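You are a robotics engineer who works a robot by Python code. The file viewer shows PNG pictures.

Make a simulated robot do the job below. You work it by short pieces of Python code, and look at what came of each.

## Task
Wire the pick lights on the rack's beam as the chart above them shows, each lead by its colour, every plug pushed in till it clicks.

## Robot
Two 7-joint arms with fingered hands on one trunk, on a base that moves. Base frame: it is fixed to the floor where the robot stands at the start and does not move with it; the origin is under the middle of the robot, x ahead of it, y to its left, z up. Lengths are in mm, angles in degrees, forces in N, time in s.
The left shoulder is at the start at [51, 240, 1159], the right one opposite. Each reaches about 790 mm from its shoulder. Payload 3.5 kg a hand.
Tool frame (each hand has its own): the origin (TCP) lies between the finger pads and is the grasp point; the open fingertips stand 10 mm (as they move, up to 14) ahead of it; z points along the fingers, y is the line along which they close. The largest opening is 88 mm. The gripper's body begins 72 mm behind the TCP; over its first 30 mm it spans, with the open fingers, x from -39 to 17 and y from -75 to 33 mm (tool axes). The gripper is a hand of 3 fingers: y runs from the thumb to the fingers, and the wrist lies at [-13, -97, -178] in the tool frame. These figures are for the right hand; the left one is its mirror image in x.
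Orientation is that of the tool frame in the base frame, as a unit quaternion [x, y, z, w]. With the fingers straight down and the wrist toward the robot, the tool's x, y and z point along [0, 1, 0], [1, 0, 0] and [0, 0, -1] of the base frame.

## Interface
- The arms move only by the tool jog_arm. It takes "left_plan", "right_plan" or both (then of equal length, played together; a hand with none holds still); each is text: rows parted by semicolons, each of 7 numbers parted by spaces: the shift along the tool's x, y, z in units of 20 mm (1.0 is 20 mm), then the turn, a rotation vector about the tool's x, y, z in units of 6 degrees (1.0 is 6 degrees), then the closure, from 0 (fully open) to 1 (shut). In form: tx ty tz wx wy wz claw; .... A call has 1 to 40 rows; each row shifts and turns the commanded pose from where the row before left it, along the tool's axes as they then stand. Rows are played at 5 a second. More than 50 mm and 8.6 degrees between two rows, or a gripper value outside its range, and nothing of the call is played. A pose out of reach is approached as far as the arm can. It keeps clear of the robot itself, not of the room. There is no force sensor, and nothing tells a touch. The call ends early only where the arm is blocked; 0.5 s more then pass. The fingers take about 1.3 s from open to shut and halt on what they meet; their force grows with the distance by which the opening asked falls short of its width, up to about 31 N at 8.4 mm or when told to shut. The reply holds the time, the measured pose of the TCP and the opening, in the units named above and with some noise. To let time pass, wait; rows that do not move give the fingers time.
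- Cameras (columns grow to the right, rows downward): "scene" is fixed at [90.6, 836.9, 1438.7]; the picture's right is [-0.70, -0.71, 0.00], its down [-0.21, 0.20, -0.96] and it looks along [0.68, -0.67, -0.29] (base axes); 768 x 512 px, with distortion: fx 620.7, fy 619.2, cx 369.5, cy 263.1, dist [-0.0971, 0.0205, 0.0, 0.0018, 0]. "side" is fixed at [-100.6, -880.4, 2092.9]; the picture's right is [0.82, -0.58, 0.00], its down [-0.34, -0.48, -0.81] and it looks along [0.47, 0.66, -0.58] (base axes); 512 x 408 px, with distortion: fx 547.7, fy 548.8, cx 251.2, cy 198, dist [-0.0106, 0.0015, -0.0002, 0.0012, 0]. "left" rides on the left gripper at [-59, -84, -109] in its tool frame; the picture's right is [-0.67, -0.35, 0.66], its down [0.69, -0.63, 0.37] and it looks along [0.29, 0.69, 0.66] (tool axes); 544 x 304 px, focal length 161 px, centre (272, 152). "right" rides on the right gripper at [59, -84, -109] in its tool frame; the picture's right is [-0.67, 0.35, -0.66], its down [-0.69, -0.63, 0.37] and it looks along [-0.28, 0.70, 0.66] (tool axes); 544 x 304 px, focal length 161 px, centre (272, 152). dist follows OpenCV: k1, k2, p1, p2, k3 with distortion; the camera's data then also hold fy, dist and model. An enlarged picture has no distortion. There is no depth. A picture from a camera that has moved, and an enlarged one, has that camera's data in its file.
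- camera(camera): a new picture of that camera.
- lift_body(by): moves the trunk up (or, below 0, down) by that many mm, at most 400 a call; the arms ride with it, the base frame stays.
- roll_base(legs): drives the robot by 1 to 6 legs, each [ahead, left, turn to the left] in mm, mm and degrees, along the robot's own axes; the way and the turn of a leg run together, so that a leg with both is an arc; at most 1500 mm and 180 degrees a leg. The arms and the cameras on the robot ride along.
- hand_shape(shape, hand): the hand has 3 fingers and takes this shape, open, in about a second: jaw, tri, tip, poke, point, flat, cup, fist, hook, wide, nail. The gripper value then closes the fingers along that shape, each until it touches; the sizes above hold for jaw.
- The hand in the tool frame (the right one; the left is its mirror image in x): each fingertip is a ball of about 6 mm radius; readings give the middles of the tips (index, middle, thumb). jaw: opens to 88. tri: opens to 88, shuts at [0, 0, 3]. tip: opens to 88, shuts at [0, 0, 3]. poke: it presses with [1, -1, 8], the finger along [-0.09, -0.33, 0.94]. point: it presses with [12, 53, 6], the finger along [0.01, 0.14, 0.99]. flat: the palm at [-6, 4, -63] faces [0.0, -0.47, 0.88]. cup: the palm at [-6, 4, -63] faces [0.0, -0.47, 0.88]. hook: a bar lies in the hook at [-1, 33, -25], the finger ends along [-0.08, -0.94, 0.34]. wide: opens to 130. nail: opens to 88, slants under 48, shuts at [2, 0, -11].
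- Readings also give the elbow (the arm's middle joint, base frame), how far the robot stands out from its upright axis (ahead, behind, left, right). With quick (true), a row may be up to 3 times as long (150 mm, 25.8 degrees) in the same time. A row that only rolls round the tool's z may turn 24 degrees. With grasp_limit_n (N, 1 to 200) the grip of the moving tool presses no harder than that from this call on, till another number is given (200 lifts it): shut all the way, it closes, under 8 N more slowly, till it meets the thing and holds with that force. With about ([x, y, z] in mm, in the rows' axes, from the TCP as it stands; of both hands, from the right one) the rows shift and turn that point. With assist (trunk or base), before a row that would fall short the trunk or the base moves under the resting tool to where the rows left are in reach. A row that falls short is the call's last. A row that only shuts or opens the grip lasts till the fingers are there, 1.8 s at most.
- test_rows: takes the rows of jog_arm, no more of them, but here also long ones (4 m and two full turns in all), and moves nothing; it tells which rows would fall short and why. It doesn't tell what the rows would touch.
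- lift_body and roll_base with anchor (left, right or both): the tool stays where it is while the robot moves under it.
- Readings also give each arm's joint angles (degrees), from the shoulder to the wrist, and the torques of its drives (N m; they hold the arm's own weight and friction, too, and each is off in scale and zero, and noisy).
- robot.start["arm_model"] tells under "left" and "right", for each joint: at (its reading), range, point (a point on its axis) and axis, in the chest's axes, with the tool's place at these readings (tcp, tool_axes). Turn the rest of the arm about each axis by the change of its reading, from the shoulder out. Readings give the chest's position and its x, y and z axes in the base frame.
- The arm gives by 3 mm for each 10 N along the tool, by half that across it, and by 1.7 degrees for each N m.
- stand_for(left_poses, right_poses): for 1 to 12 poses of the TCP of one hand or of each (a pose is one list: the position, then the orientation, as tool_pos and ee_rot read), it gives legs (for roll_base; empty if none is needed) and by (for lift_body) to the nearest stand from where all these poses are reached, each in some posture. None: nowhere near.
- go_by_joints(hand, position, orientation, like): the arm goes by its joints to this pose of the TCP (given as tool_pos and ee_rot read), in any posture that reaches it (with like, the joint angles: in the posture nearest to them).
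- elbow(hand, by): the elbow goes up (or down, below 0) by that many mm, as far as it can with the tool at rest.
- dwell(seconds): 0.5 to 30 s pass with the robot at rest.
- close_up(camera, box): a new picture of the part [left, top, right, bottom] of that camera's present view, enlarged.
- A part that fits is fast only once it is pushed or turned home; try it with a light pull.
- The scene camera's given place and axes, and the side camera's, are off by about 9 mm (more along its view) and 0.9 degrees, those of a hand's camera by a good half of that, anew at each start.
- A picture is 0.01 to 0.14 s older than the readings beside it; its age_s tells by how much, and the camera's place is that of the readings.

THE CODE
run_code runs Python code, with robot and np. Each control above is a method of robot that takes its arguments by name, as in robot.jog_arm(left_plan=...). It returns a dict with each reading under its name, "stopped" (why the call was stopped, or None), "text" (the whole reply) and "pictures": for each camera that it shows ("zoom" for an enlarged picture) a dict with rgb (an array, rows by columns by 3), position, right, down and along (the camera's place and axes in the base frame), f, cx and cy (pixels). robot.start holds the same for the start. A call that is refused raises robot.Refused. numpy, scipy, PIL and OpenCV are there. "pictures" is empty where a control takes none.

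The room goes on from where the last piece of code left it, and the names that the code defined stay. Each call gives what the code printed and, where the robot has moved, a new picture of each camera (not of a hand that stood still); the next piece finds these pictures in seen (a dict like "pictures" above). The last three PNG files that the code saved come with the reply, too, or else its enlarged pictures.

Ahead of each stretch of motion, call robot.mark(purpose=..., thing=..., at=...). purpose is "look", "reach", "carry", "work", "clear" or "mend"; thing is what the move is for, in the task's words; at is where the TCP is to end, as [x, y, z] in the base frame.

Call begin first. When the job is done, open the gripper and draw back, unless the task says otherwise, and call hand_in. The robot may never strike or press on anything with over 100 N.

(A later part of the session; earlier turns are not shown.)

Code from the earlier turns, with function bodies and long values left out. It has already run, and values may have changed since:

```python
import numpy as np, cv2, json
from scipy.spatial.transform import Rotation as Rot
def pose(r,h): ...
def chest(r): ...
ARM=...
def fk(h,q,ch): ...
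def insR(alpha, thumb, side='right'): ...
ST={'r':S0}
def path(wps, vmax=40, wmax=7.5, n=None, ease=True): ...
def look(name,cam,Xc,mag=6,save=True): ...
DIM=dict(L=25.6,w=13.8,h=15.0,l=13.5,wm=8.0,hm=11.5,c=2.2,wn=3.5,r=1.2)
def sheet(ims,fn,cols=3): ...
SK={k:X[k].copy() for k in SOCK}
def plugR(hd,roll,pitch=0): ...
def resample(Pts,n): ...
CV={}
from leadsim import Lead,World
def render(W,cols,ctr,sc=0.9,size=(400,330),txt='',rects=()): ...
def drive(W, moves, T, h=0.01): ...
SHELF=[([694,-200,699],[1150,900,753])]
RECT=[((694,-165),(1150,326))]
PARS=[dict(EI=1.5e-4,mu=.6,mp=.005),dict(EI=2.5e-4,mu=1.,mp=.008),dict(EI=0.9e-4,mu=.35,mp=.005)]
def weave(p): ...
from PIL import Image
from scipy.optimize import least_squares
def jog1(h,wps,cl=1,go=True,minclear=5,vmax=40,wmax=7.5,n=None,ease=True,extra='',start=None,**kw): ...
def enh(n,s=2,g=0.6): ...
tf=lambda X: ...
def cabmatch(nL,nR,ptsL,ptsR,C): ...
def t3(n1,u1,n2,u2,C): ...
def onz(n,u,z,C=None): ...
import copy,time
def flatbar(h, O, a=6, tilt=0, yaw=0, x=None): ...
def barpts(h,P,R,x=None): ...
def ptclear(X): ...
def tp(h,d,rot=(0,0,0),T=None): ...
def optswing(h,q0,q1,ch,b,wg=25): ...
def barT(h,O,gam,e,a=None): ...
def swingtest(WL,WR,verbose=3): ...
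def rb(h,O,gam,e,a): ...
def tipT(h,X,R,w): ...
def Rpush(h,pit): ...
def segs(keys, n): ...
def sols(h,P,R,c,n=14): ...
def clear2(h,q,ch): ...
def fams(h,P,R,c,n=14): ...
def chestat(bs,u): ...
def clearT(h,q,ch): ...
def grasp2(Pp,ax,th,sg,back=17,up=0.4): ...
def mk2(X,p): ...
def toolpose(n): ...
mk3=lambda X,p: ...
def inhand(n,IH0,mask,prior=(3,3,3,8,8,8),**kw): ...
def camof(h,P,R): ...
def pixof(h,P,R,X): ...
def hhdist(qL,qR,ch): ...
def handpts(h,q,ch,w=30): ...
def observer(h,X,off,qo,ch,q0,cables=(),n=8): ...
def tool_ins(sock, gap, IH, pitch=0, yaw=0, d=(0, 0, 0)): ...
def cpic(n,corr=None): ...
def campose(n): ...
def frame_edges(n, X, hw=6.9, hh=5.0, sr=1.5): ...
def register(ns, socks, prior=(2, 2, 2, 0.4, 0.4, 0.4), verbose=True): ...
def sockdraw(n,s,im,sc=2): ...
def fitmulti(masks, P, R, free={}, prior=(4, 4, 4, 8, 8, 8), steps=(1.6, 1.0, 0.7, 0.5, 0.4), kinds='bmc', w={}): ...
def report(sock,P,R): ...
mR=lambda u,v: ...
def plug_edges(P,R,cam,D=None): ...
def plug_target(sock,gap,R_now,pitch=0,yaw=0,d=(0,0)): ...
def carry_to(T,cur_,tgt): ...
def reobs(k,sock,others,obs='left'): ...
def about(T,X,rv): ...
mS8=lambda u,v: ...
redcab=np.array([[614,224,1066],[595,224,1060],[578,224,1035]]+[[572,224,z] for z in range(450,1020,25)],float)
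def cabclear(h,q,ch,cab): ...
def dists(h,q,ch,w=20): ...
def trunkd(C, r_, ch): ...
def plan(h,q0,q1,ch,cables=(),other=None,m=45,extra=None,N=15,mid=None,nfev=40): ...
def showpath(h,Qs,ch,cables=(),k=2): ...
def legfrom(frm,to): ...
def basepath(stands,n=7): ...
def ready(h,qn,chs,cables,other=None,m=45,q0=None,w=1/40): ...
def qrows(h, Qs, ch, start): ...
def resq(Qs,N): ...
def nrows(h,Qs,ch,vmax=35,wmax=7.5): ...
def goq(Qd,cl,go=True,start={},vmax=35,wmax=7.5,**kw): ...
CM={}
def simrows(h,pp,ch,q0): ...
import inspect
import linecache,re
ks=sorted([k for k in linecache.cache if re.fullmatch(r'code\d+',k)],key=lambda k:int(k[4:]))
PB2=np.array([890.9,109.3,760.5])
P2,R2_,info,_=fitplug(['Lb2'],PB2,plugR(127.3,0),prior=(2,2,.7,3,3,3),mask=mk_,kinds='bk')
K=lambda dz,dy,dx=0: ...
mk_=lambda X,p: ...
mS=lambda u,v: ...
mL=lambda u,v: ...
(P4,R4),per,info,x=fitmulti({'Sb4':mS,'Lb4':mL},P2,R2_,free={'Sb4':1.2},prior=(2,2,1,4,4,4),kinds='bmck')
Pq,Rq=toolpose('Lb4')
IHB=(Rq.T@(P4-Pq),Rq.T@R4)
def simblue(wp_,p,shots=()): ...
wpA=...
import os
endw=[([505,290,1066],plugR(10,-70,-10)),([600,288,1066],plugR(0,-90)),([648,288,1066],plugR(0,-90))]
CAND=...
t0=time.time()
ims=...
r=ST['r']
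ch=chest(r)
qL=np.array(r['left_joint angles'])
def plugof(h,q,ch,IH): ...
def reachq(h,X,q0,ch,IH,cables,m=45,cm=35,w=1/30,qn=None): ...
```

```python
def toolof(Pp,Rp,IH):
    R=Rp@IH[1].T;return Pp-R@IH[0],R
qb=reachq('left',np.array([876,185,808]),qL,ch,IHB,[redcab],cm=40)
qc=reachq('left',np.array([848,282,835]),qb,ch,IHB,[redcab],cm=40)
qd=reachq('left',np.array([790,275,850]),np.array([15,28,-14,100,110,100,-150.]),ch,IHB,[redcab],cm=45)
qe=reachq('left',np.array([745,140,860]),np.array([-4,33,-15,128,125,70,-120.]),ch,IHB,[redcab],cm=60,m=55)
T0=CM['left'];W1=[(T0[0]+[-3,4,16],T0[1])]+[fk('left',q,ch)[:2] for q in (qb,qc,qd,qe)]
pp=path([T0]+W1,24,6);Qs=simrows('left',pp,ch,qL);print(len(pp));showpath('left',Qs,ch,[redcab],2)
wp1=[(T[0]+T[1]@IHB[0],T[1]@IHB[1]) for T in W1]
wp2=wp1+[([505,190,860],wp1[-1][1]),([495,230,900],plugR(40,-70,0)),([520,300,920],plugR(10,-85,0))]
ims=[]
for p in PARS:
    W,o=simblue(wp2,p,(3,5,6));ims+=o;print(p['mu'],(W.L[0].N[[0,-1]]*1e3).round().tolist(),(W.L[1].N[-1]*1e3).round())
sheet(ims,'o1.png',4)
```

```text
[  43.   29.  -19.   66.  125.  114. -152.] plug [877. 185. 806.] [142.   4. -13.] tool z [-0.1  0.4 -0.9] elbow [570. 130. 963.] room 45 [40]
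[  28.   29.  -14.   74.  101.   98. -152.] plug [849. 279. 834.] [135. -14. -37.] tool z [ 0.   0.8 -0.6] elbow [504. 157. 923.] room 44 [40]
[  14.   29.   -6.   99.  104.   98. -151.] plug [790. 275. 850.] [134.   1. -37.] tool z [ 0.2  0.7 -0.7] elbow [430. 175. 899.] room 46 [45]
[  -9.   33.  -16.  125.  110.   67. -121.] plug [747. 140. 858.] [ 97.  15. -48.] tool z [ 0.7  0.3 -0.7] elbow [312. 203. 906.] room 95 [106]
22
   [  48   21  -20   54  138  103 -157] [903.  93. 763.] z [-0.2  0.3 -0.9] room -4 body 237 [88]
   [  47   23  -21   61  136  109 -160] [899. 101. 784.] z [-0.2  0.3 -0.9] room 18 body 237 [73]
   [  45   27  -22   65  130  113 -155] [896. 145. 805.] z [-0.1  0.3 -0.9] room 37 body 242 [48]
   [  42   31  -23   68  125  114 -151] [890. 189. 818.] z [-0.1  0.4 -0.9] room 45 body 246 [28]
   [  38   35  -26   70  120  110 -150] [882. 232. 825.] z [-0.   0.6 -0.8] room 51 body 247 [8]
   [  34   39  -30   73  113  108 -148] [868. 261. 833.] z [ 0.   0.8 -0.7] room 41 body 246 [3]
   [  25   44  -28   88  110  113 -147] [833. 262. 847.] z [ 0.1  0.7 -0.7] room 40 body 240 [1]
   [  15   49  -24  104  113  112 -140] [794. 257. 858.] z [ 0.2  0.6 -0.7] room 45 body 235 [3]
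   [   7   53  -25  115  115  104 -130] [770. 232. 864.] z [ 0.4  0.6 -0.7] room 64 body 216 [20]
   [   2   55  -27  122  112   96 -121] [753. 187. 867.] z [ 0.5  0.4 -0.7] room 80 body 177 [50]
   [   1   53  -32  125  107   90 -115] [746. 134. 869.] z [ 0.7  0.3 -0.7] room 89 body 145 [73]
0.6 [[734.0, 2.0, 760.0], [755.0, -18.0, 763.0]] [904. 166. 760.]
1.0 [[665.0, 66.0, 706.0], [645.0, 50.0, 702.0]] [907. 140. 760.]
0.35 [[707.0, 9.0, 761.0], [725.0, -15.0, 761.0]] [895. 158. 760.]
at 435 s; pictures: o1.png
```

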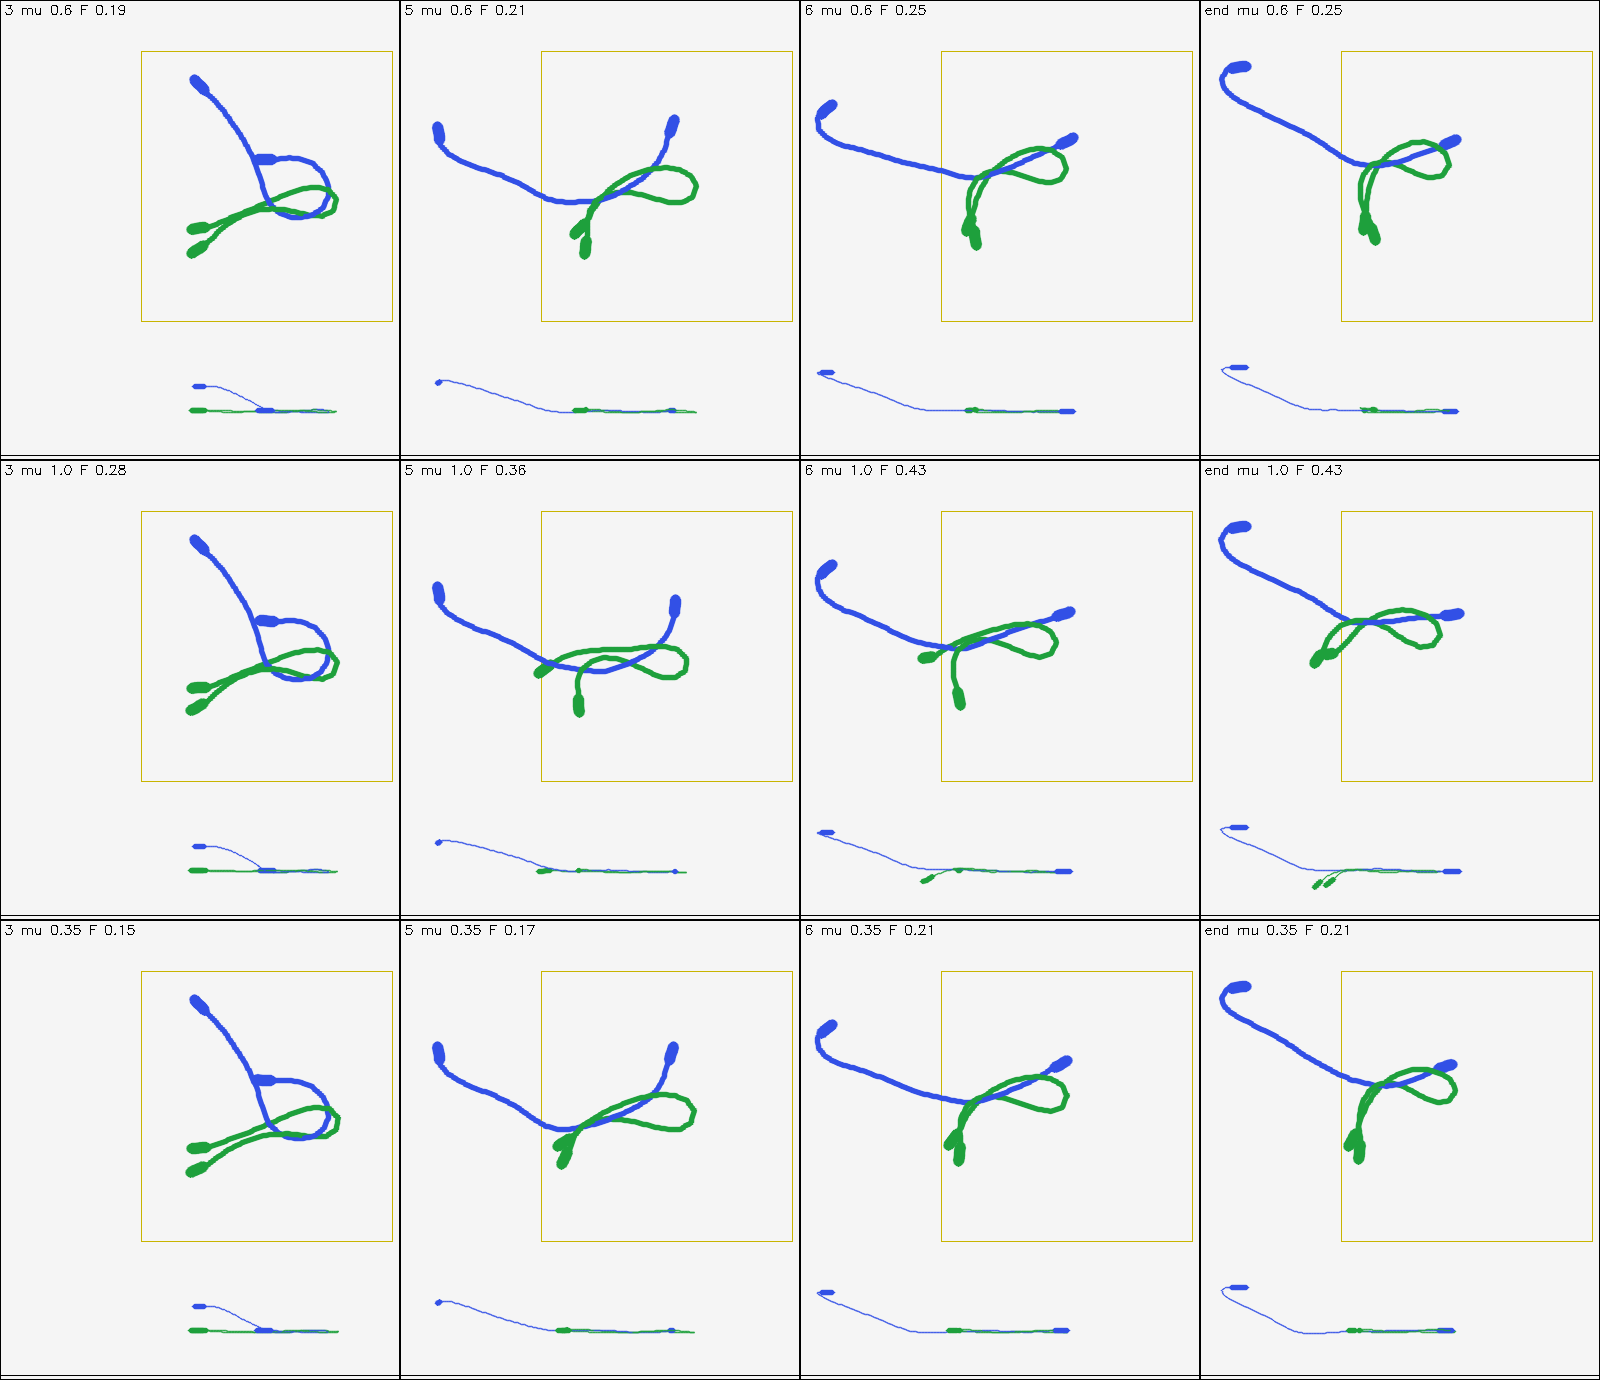

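```python
def fastsim(h,pp,ch,q0):
    q=np.array(q0,float);out=[];rng=ARM[h]['rng']
    for P,R in pp:
        for _ in range(3):
            p,r_,pts,axs=fk(h,q,ch);e=np.concatenate([P-p,200*Rot.from_matrix(R@r_.T).as_rotvec()]);J=np.vstack([np.cross(axs,p-pts).T,200*axs.T])
            q=q+np.degrees(J.T@np.linalg.solve(J@J.T+25*np.eye(6),e))
        out.append(q)
    return np.array(out)
def tune(h,T0,q0,ch,W0,IH,cables,pos_w,rot_w=1/25,m=40,cm=35,per=4,nfev=25,qend=None,extra=None,other=None):
    # W0: tool waypoints; keeps the plug near its places, turns the hand so that a min-norm arm stays clear
    rng=ARM[h]['rng'];n=len(W0);X0=[T[0]+T[1]@IH[0] for T in W0];d0=dists(h,q0,ch,12)[2]
    def wp(x):
        o=[]
        for i,T in enumerate(W0):
            R=Rot.from_rotvec(x[6*i+3:6*i+6],degrees=True).as_matrix()@T[1];o.append((X0[i]+x[6*i:6*i+3]-R@IH[0],R))
        return o
    def f(x):
        w=wp(x);pp,_=segs([(T0,0)]+[(T,0) for T in w],[per]*n);Qs=fastsim(h,pp[1:],ch,q0);e=[]
        for i in range(n):e+=list(x[6*i:6*i+3]*pos_w[i])+list(x[6*i+3:6*i+6]*(rot_w if np.ndim(rot_w)==0 else rot_w[i]))
        for i,q in enumerate(Qs):
            C,r_,d=dists(h,q,ch,12);e+=list(np.maximum(0,np.minimum(m,d0+8*(i+1))-d)/6)+list(np.maximum(0,14-np.minimum(q-rng[:,0],rng[:,1]-q))/3)
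            for cb in cables:e+=list(np.maximum(0,cm-(np.linalg.norm(C[:,None]-cb[None],axis=2).min(1)-r_))/6)
            if other is not None:e+=list(np.maximum(0,45-(np.linalg.norm(C[:,None]-other[0][None],axis=2)-r_[:,None]-other[1][None]).min(1))/6)
        e+=list(np.diff(np.vstack([q0,Qs]),axis=0).ravel()/25)
        if qend is not None:e+=list((Qs[-1]-qend[0])*qend[1])
        return np.array(e)
    return wp(least_squares(f,np.zeros(6*n),max_nfev=nfev,diff_step=None).x)
qd=reachq('left',np.array([790,290,930]),qd,ch,IHB,[redcab],cm=45);qe=reachq('left',np.array([730,140,920]),qe,ch,IHB,[redcab],cm=60,m=55)
W0=[fk('left',q,ch)[:2] for q in (qb,qc,qd,qe)];Tl=(T0[0]+[-3,4,16],T0[1]);ql=fastsim('left',[Tl],ch,qL)[0]
t0=time.time();W1=[Tl]+tune('left',Tl,ql,ch,W0,IHB,[redcab],[1/20,1/12,1/10,1/15]);print(time.time()-t0)
pp=path([T0]+W1,24,6);Qs=simrows('left',pp,ch,qL);print(len(pp));showpath('left',Qs,ch,[redcab],2)
wp1=[(T[0]+T[1]@IHB[0],T[1]@IHB[1]) for T in W1]
for a,b in wp1:print(a.round(),Rot.from_matrix(b).as_euler('ZYX',degrees=True).round())
wp2=wp1+[([500,190,wp1[-1][0][2]],wp1[-1][1]),([495,230,930],plugR(40,-70,0)),([520,300,950],plugR(10,-85,0))]
ims=[]
for p in PARS:
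    W,o=simblue(wp2,p,(3,5,6));ims+=o;print(p['mu'],(W.L[0].N[[0,-1]]*1e3).round().tolist(),(W.L[1].N[-1]*1e3).round())
sheet(ims,'o1.png',4)
```

```text
[   8.   29.   -4.  104.   90.   80. -152.] plug [790. 286. 930.] [127. -19. -55.] tool z [ 0.3  0.9 -0.4] elbow [399. 183. 896.] room 43 [45]
[ -11.   32.  -19.  125.   82.   64. -125.] plug [732. 140. 918.] [ 96. -10. -61.] tool z [ 0.8  0.5 -0.4] elbow [296. 199. 906.] room 66 [113]
28.799293518066406
26
   [  48   21  -20   54  138  103 -157] [903.  93. 763.] z [-0.2  0.3 -0.9] room -4 body 237 [88]
   [  45   24  -20   64  137  108 -160] [899. 100. 784.] z [-0.2  0.3 -0.9] room 18 body 234 [67]
   [  35   28  -17   79  138  101 -153] [894. 129. 802.] z [ 0.   0.3 -1. ] room 33 body 222 [36]
   [  26   31  -11   88  140   87 -144] [889. 163. 813.] z [ 0.2  0.2 -0.9] room 42 body 215 [36]
   [  23   32  -12   89  130   85 -138] [882. 195. 822.] z [ 0.3  0.4 -0.9] room 48 body 213 [34]
   [  23   32  -13   85  117   87 -134] [874. 230. 827.] z [ 0.3  0.5 -0.8] room 50 body 214 [32]
   [  23   32  -16   81  103   91 -130] [864. 255. 835.] z [ 0.3  0.7 -0.7] room 48 body 213 [33]
   [  21   32  -16   82   92   96 -134] [847. 263. 858.] z [ 0.3  0.8 -0.5] room 42 body 209 [34]
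   [  17   34  -14   93   85  101 -146] [819. 267. 912.] z [ 0.2  0.9 -0.4] room 40 body 206 [35]
   [  11   36  -15  101   81  100 -147] [794. 265. 930.] z [ 0.3  0.9 -0.3] room 43 body 204 [34]
   [   5   40  -18  110   83   97 -143] [772. 239. 929.] z [ 0.4  0.8 -0.3] room 71 body 195 [45]
   [   1   41  -23  117   81   94 -141] [752. 189. 926.] z [ 0.5  0.8 -0.3] room 68 body 164 [76]
   [  -1   39  -29  122   77   92 -140] [737. 132. 920.] z [ 0.6  0.7 -0.3] room 67 body 127 [108]
[886. 110. 773.] [129.   1.   1.]
[879. 184. 803.] [122.  21. -21.]
[848. 276. 834.] [132.  -0. -49.]
[790. 284. 929.] [137. -13. -61.]
[733. 140. 918.] [106. -12. -61.]
0.6 [[751.0, -1.0, 761.0], [777.0, -5.0, 763.0]] [898. 164. 760.]
1.0 [[754.0, -3.0, 761.0], [776.0, -12.0, 763.0]] [907. 158. 760.]
0.35 [[746.0, -3.0, 761.0], [767.0, -12.0, 761.0]] [890. 172. 760.]
at 435 s; pictures: o1.png
```

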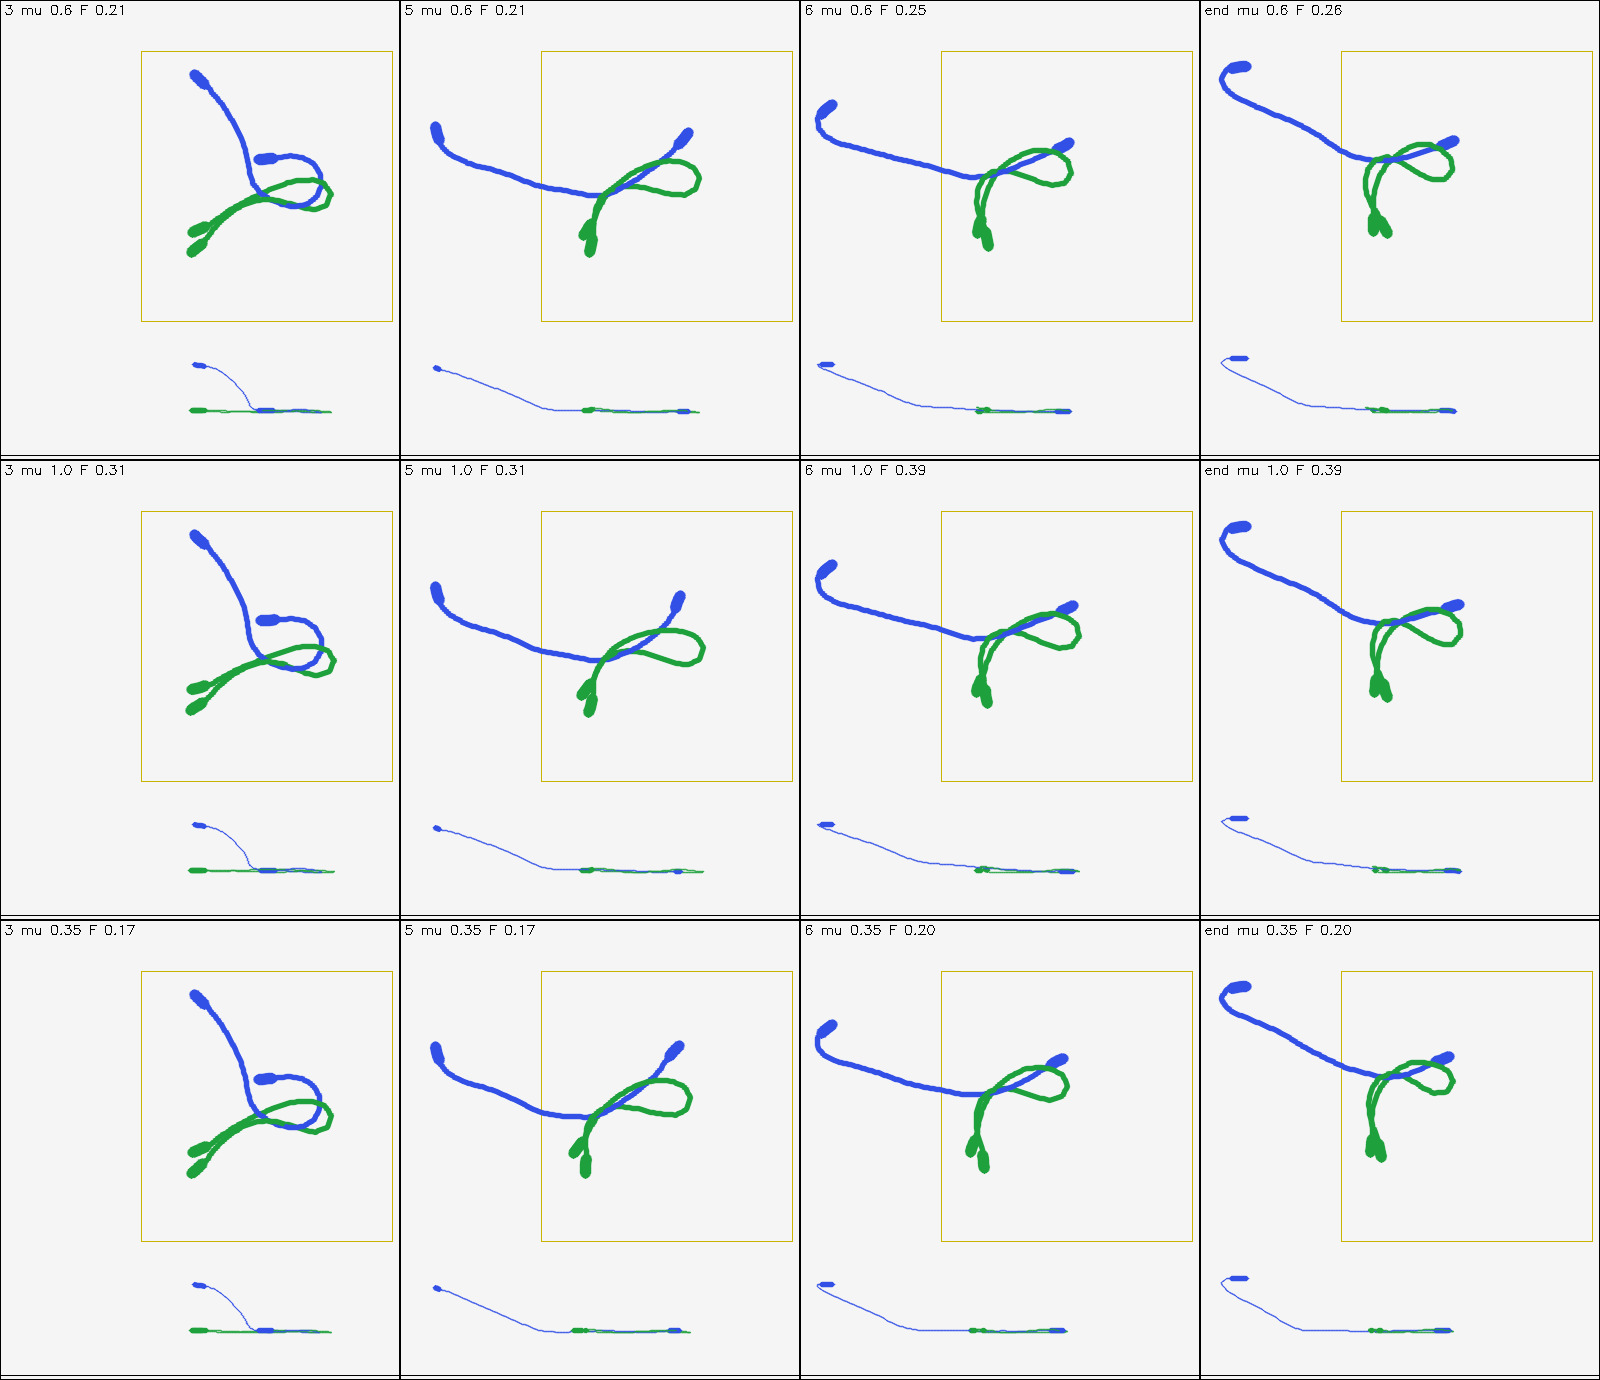

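```python
Tins=toolof(SK['Ain']-[DIM['l']-12.4,0,0],plugR(0.24,-90),IHB);print(Tins)
robot.mark(purpose='carry',thing='blue lead\'s plug, drawn out of the green lead and taken to A IN',at=[float(v) for v in Tins[0]])
r=jog1('left',W1[:4],cl=1,vmax=22,wmax=5.5,minclear=10,start=T0)
if r:
    CM['left']=W1[3];look('Sb5','scene',[880,80,760],3);look('Lb5','left',pose(r,'left')[0],5)
```

```text
(array([ 629.6 ,  293.72, 1068.53]), array([[ 0.93, -0.02,  0.38],
       [ 0.38,  0.01, -0.93],
       [ 0.02,  1.  ,  0.02]]))
20 rows; room (43, 19, 'shelf', 0) margin 12 q [  14.   34.  -14.   97.   79.  102. -149.]
t 439.0 stopped None | left [800.  269.2 930.6] open 10.9 q [13.3, 34.2, -12.9, 98.5, 79.4, 100.8, -149.7] elbow [430.5, 195.5, 911.0] clear (81, 19, 'carton')
   err [-1.41  1.86  0.95] [ 0.12  0.08 -0.07] [[-4.6, 11.6, 3.1], [10.2, 12.3, 3.7], [-1.4, -10.1, 2.2]]
at 440 s; pictures: scene, left, side, Sb5.png, Lb5.png
```

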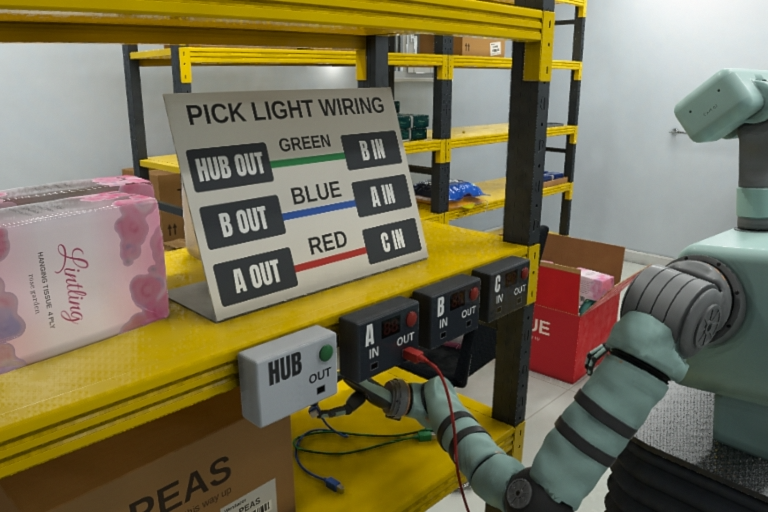

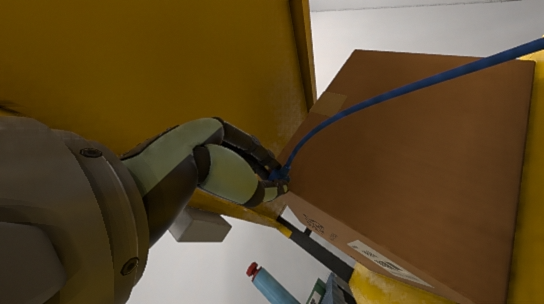

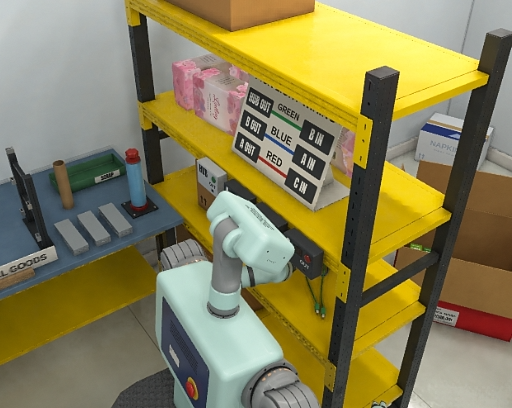

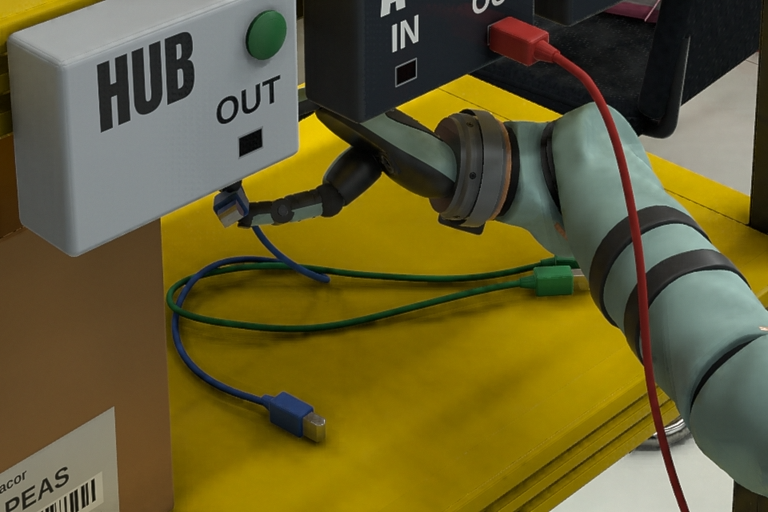

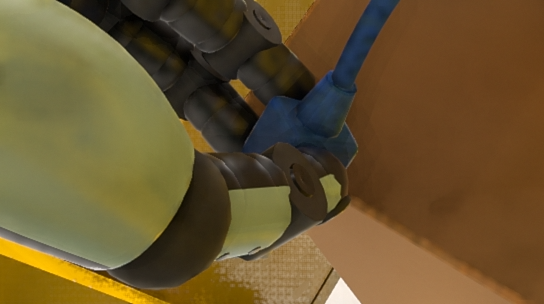

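```python
look('Sb6','scene',[870,150,760],5,save=False);look('Db6','side',[800,0,760],6,save=False);look('Rb6','right',[830,80,760],3,save=False)
Image.fromarray(enh('Sb6')).save('o1.png');Image.fromarray(enh('Db6')).save('o2.png');Image.fromarray(enh('Rb6')).save('o3.png')
src=[''.join(linecache.cache[k][2]) for k in ks if 'class Lead' in ''.join(linecache.cache[k][2])];print(src[-1][:7000])
```

```text
        for i,l in enumerate(s.L
at 441 s; pictures: o1.png, o2.png, o3.png
```

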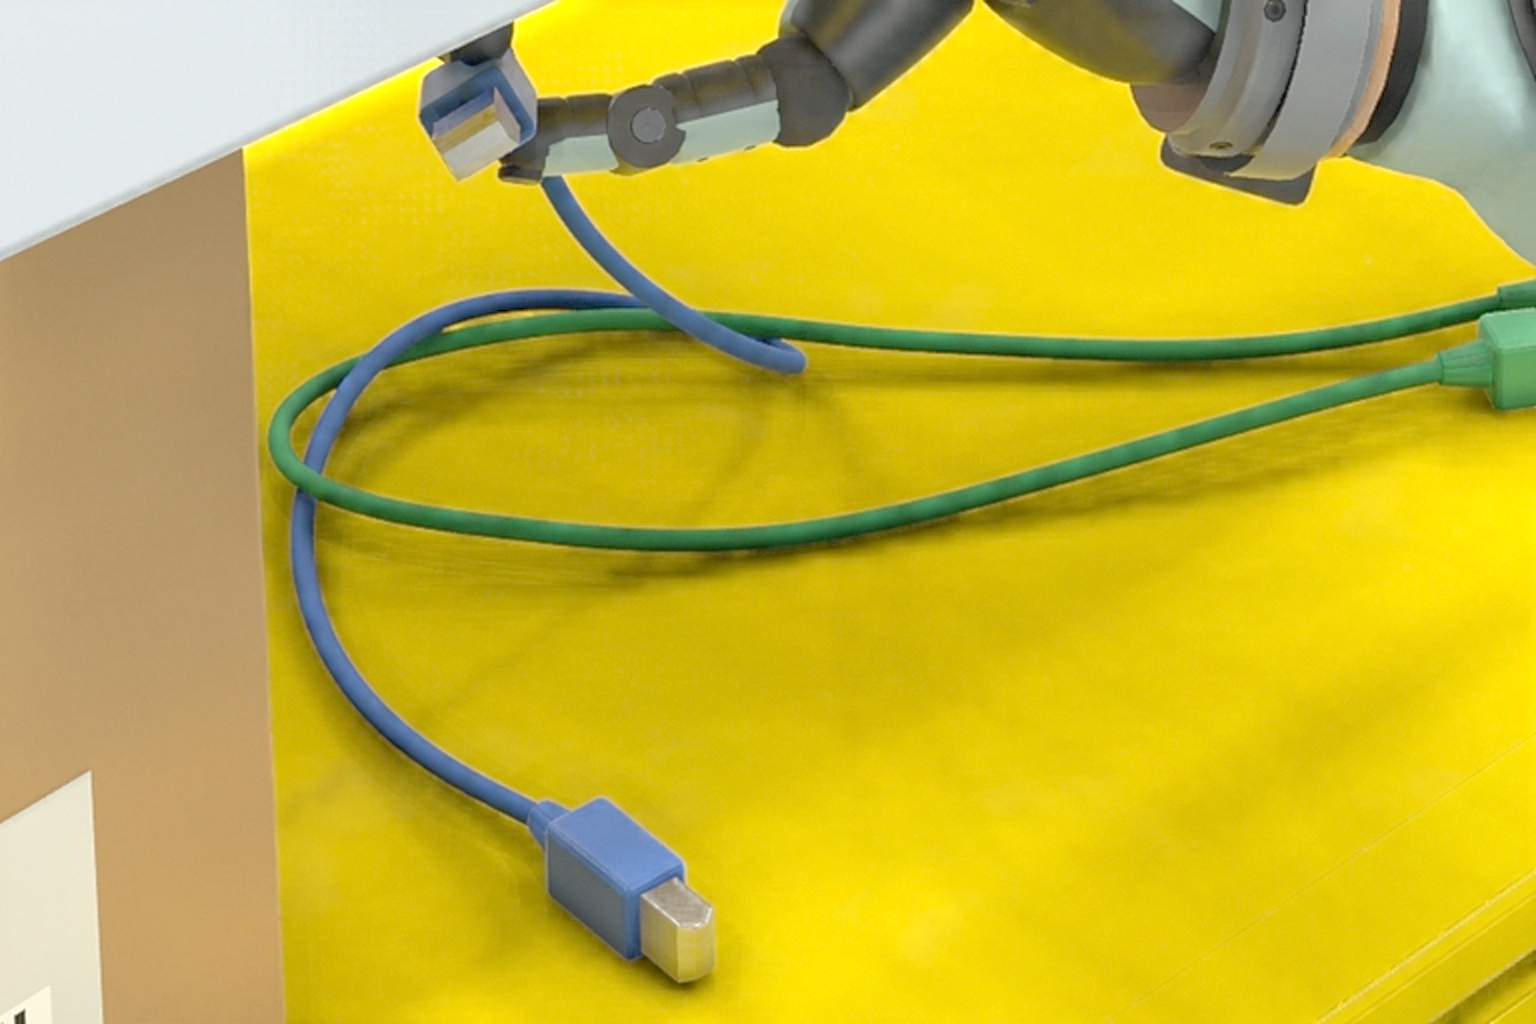

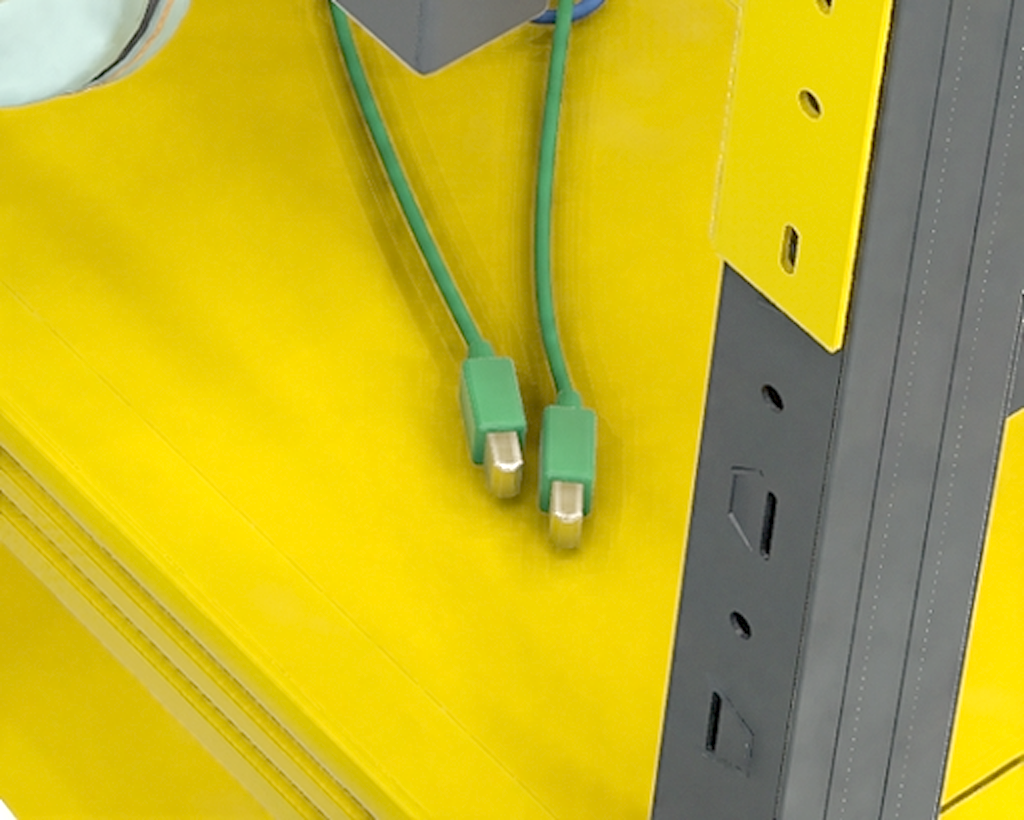

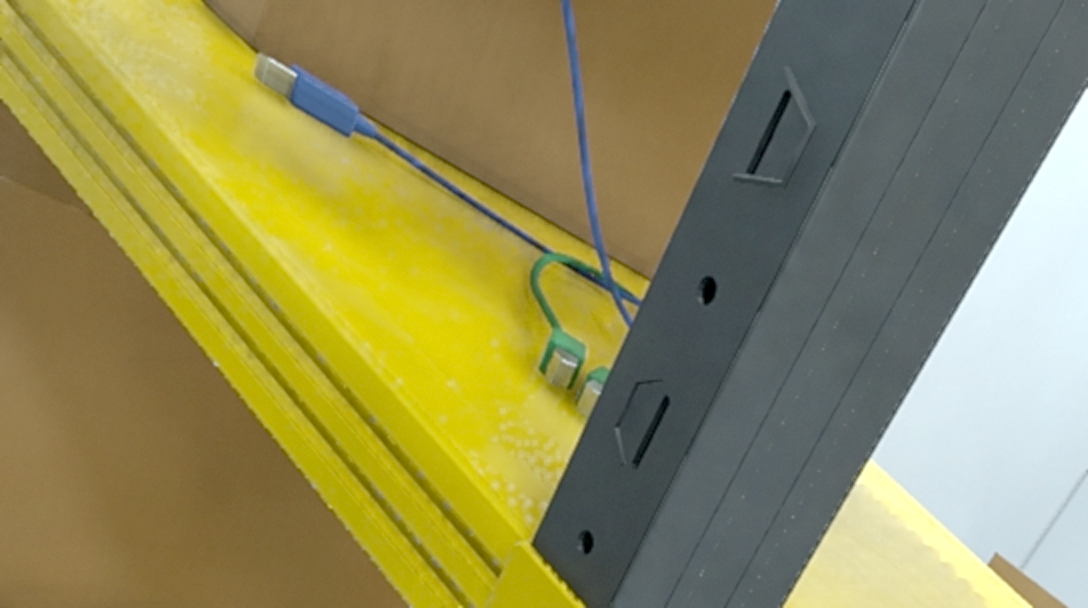

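```python
gpx=[(1440,368),(1300,398),(1150,445),(1000,488),(850,525),(700,540),(550,533),(400,510),(305,480),(278,440),(300,395),(370,360),(480,330),(620,318),(780,328),(950,340),(1150,350),(1350,332),(1500,296)]
bpx=[(790,355),(700,320),(620,303),(540,298),(450,318),(370,362),(325,430),(303,520),(315,620),(365,700),(450,765),(530,812)]
Gobs=np.array([onz('Sb6',u,757) for u in gpx]);Bobs=np.array([onz('Sb6',u,758) for u in bpx]);print(Gobs[:,:2].round().tolist());print(Bobs[:,:2].round().tolist())
B1o=onz('Sb6',(655,920),760.5);G1o=onz('Db6',(500,447),760.5);G2o=onz('Db6',(567,497),760.5);print(B1o,G1o,G2o,onz('Db6',(480,350),760.5),onz('Db6',(567,400),760.5))
pph=path([T0]+W1[:4],22,5.5);PH=[(T[0]+T[1]@IHB[0],T[1]@IHB[1]) for T in pph[2::2]]
def weave2(p):
    W=weave(p);W.muc=p['muc'];l=W.L[1]
    return W
def run1(p):
    W=weave2(p);drive(W,{},.2)
    for T in PH:drive(W,{(1,0):T},.4)
    drive(W,{},.3);return W
def score(W):
    G=resample(W.L[0].N*1e3,150)[0];B=resample(W.L[1].N*1e3,150)[0]
    eg=np.linalg.norm(Gobs[:,None,:2]-G[None,:,:2],axis=2).min(1).mean();eb=np.linalg.norm(Bobs[:,None,:2]-B[None,:,:2],axis=2).min(1).mean()
    return np.array([eg,eb,np.linalg.norm(B[-1,:2]-B1o[:2]),np.linalg.norm(G[0,:2]-G1o[:2]),np.linalg.norm(G[-1,:2]-G2o[:2])]).round()
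RES=[];t0=time.time()
for EI in (2.5e-4,6e-4,1.5e-3):
    for mu,muc in ((.3,.3),(.3,1.),(.7,.7),(.6,1.5)):
        p=dict(EI=EI,mu=mu,muc=muc,mp=.006);W=run1(p);s=score(W);RES.append((s.sum(),p,W));print(p,s)
print(time.time()-t0)
```

```text
[[812.0, 16.0], [824.0, 45.0], [834.0, 79.0], [845.0, 111.0], [857.0, 141.0], [874.0, 165.0], [897.0, 184.0], [924.0, 200.0], [946.0, 208.0], [961.0, 203.0], [971.0, 189.0], [971.0, 171.0], [963.0, 148.0], [946.0, 124.0], [919.0, 103.0], [891.0, 81.0], [859.0, 54.0], [834.0, 20.0], [821.0, -13.0]]
[[909.0, 109.0], [932.0, 114.0], [949.0, 121.0], [962.0, 132.0], [970.0, 150.0], [969.0, 173.0], [956.0, 195.0], [934.0, 217.0], [906.0, 236.0], [880.0, 245.0], [853.0, 246.0], [832.0, 245.0]]
[789.9 250.6 760.5] [788.5  -9.6 760.5] [791.3 -33.3 760.5] [807.3  20.2 760.5] [814.4  -7.3 760.5]
{'EI': 0.00025, 'mu': 0.3, 'muc': 0.3, 'mp': 0.006} [ 5. 10. 60.  7. 11.]
{'EI': 0.00025, 'mu': 0.3, 'muc': 1.0, 'mp': 0.006} [27. 19. 71. 10. 15.]
{'EI': 0.00025, 'mu': 0.7, 'muc': 0.7, 'mp': 0.006} [ 38.  27. 114.   5.   7.]
{'EI': 0.00025, 'mu': 0.6, 'muc': 1.5, 'mp': 0.006} [15. 11. 61. 11. 10.]
{'EI': 0.0006, 'mu': 0.3, 'muc': 0.3, 'mp': 0.006} [20. 15. 76.  8. 18.]
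{'EI': 0.0006, 'mu': 0.3, 'muc': 1.0, 'mp': 0.006} [30. 21. 84.  9. 18.]
{'EI': 0.0006, 'mu': 0.7, 'muc': 0.7, 'mp': 0.006} [22. 13. 58.  9. 15.]
{'EI': 0.0006, 'mu': 0.6, 'muc': 1.5, 'mp': 0.006} [30. 20. 86. 11. 19.]
{'EI': 0.0015, 'mu': 0.3, 'muc': 0.3, 'mp': 0.006} [25. 16. 81.  2. 20.]
{'EI': 0.0015, 'mu': 0.3, 'muc': 1.0, 'mp': 0.006} [27. 20. 74. 10. 24.]
{'EI': 0.0015, 'mu': 0.7, 'muc': 0.7, 'mp': 0.006} [23. 14. 56.  6. 19.]
{'EI': 0.0015, 'mu': 0.6, 'muc': 1.5, 'mp': 0.006} [25. 21. 68. 10. 22.]
54.05682826042175
at 441 s; pictures: none, as the robot has not moved
```

```python
Pb,Rb=plugof('left',np.array(ST['r']['left_joint angles']),ch,IHB);Pt,Rt=pose(ST['r'],'left');Pb,Rb=Pt+Rt@IHB[0],Rt@IHB[1]
def mkobs(p):
    Gc=np.vstack([[807.3,20.2,760.5],Gobs[1:-1],[814.4,-7.3,760.5]]).astype(float);Gc[1:-1,2]=756
    nk=Pb-Rb[:,0]*35.5;Bc=np.vstack([nk,nk-Rb[:,0]*25+[0,0,-8],[862,195,880],[878,152,810],[893,122,770],[910,104,757],[932,106,755],Bobs[2:]]).astype(float);Bc[7:,2]=756;Bc[-1,2]=760.5
    Gc=resample(Gc,24)[0];Bc=resample(Bc,24)[0]
    for (x,y),top in (((946,208),'G'),((970,172),'B'),((917,103),'G')):
        for C,k in((Gc,'G'),(Bc,'B')):
            wgt=np.exp(-(np.linalg.norm(C[:,:2]-[x,y],axis=1)/20)**2)*(C[:,2]<765);C[:,2]+=(wgt*1.4).clip(0,1)*((762.5 if k==top else 755.2)-C[:,2])
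    L=[Lead(Gc,plugR(-122,0),plugR(-131,0),EI=p['EI'],mp=p['mp']),Lead(Bc,Rb.copy(),plugR(173,0),EI=p['EI'],mp=p['mp'])]
    for l in L:
        D=l.D/np.linalg.norm(l.D,axis=1)[:,None]
        for i in range(l.nb-1):
            a=np.cross(D[i+1],D[i]);s=np.linalg.norm(a);ang=np.arctan2(s,D[i+1]@D[i]);G=Rot.from_rotvec(a/max(s,1e-9)*ang*p['al']).as_matrix();l.rest[i]=l.R[i].T@G@l.R[i+1]
    W=World(L,SHELF,mu=p['mu'],muc=p['muc']);drive(W,{(1,0):(Pb,Rb)},.4);return W
PAR2=[dict(EI=2.5e-4,mu=.3,muc=.3,mp=.006,al=.5),dict(EI=2e-4,mu=.5,muc=1.,mp=.005,al=1.),dict(EI=5e-4,mu=.6,muc=.7,mp=.006,al=.3)]
def simb2(wp_,p,shots=()):
    W=mkobs(p);out=[];Pp=Pb;fm=0
    if -1 in shots:out.append(render(W,'GB',(800,120,600),.55,txt='start',rects=RECT))
    for i,(P_,R_) in enumerate(wp_):
        fm=max(fm,drive(W,{(1,0):(P_,R_)},max(.4,np.linalg.norm(np.array(P_)-Pp)/130)));Pp=np.array(P_)
        if i in shots:out.append(render(W,'GB',(800,120,600),.55,txt=f"{i} mu {p['mu']} F {fm:.2f}",rects=RECT))
    drive(W,{},1);out.append(render(W,'GB',(800,120,600),.55,txt=f"end mu {p['mu']} F {fm:.2f}",rects=RECT));return W,out
w=[wp1[-1],([500,190,920],wp1[-1][1]),([495,230,920],plugR(40,-70,0)),([530,300,950],plugR(10,-85,0)),([600,288,1066],plugR(0,-90)),([648,288,1066],plugR(0,-90))]
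ims=[]
for p in PAR2:
    W,o=simb2(w,p,(-1,1,3));ims+=o;print((W.L[0].N[[0,-1]]*1e3).round().tolist(),(W.L[1].N[-1]*1e3).round(),[round(np.linalg.norm(l.D,axis=1).sum()*1e3) for l in W.L])
sheet(ims,'o1.png',4)
```

```text
[[811.0, 327.0, 7.0], [1002.0, 241.0, 7.0]] [545. 274. 514.] [612, 604]
[[576.0, 242.0, 10.0], [720.0, 236.0, 8.0]] [574. 286. 507.] [612, 604]
[[628.0, 313.0, 417.0], [420.0, 351.0, 607.0]] [707. 220. 774.] [612, 604]
at 441 s; pictures: o1.png
```

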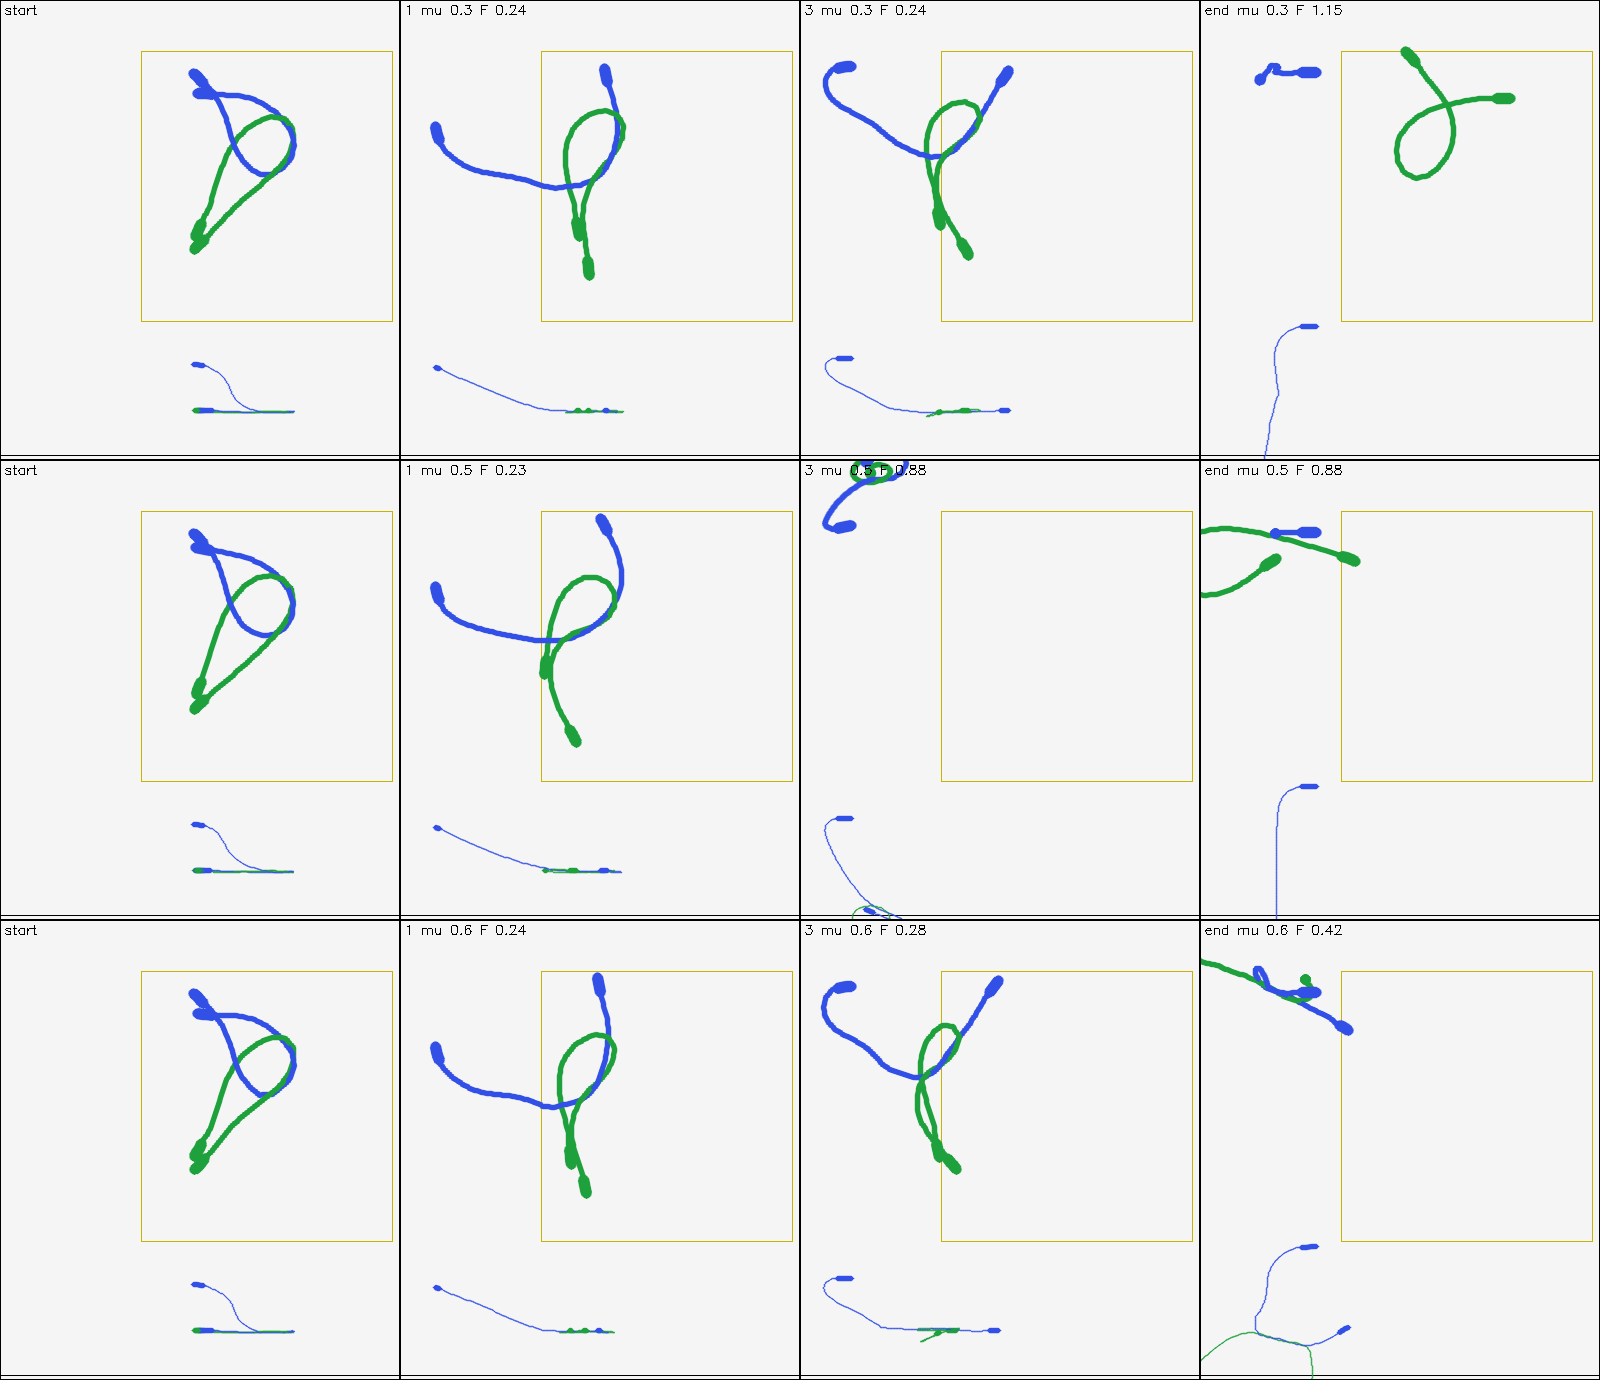

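```python
Rfw=insR(5,'down','left');Rfw=Rot.from_euler('y',12,degrees=True).as_matrix()@Rfw;Rpf=Rfw@IHB[1];print(Rot.from_matrix(Rpf).as_euler('ZYX',degrees=True))
ims=[];WS=[]
for p in PAR2:
    W,o=simb2([([770,170,925],Rpf),([670,180,925],Rpf),([620,185,925],Rpf)],p,(0,1));ims+=o;WS.append(W)
    print([( (W.L[0].plug(e)[0]*1e3).round().tolist(),round(np.degrees(np.arctan2(*W.L[0].plug(e)[1][1::-1,0])))) for e in (0,1)])
sheet(ims,'o1.png',3)
out=[]
for hdg in (-105,-125):
  TG=grasp2(np.array([785,-45,760.5]),plugR(hdg,0)[:,0],21,1);print(hdg,TG[0].round(),TG[1].round(2).tolist())
  for bs in ((170,-20,20),(200,0,15),(160,60,15),(150,100,20),(200,100,10)):
    c=chestat(bs,240);o=fams('right',*TG,c,10);print('  ',bs,{k:(round(v[0]),v[1].round().tolist()) for k,v in o.items()})
```

```text
[ 63.92   6.77 -78.41]
[([781.0, -11.0, 760.0], -87), ([777.0, -77.0, 760.0], -102)]
[([748.0, 24.0, 761.0], -98), ([750.0, -104.0, 760.0], -87)]
[([773.0, -19.0, 760.0], -94), ([774.0, -78.0, 760.0], -99)]
-105 [790. -28. 764.] [[0.24, 0.97, -0.09], [0.9, -0.26, -0.35], [-0.36, 0.0, -0.93]]
   (170, -20, 20) {'A': (45, [55.0, 22.0, -50.0, 62.0, 46.0, -113.0, 107.0]), 'B': (19, [52.0, 19.0, -42.0, 61.0, 145.0, 113.0, -152.0])}
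   (200, 0, 15) {'A': (43, [54.0, 20.0, -52.0, 67.0, 47.0, -116.0, 109.0]), 'B': (18, [51.0, 17.0, -44.0, 67.0, 142.0, 117.0, -154.0])}
   (160, 60, 15) {'A': (50, [53.0, 27.0, -49.0, 65.0, 44.0, -106.0, 99.0]), 'B': (16, [50.0, 23.0, -40.0, 65.0, 148.0, 107.0, -154.0])}
   (150, 100, 20) {'A': (57, [42.0, 34.0, -36.0, 74.0, 40.0, -107.0, 94.0]), 'B': (15, [41.0, 33.0, -34.0, 74.0, 149.0, 108.0, -156.0])}
   (200, 100, 10) {'A': (52, [50.0, 29.0, -52.0, 76.0, 46.0, -111.0, 102.0]), 'B': (16, [46.0, 26.0, -44.0, 76.0, 147.0, 111.0, -156.0])}
-125 [795. -30. 764.] [[0.54, 0.82, -0.21], [0.76, -0.57, -0.29], [-0.36, 0.0, -0.93]]
   (170, -20, 20) {'A': (35, [61.0, 12.0, -38.0, 40.0, 42.0, -118.0, 117.0]), 'B': (-12, [75.0, 20.0, -86.0, 41.0, -162.0, 106.0, -119.0])}
   (200, 0, 15) {'B': (26, [57.0, 10.0, -38.0, 49.0, 136.0, 124.0, -146.0])}
   (160, 60, 15) {'A': (39, [57.0, 16.0, -37.0, 46.0, 39.0, -114.0, 110.0]), 'B': (25, [56.0, 15.0, -32.0, 46.0, 139.0, 114.0, -147.0])}
   (150, 100, 20) {'A': (46, [47.0, 24.0, -25.0, 59.0, 35.0, -118.0, 106.0]), 'B': (-18, [70.0, 41.0, -86.0, 60.0, -162.0, 101.0, -117.0])}
   (200, 100, 10) {'A': (43, [55.0, 23.0, -49.0, 61.0, 53.0, -121.0, 119.0]), 'B': (-26, [75.0, 30.0, -92.0, 62.0, -162.0, 104.0, -115.0])}
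at 441 s; pictures: o1.png
```

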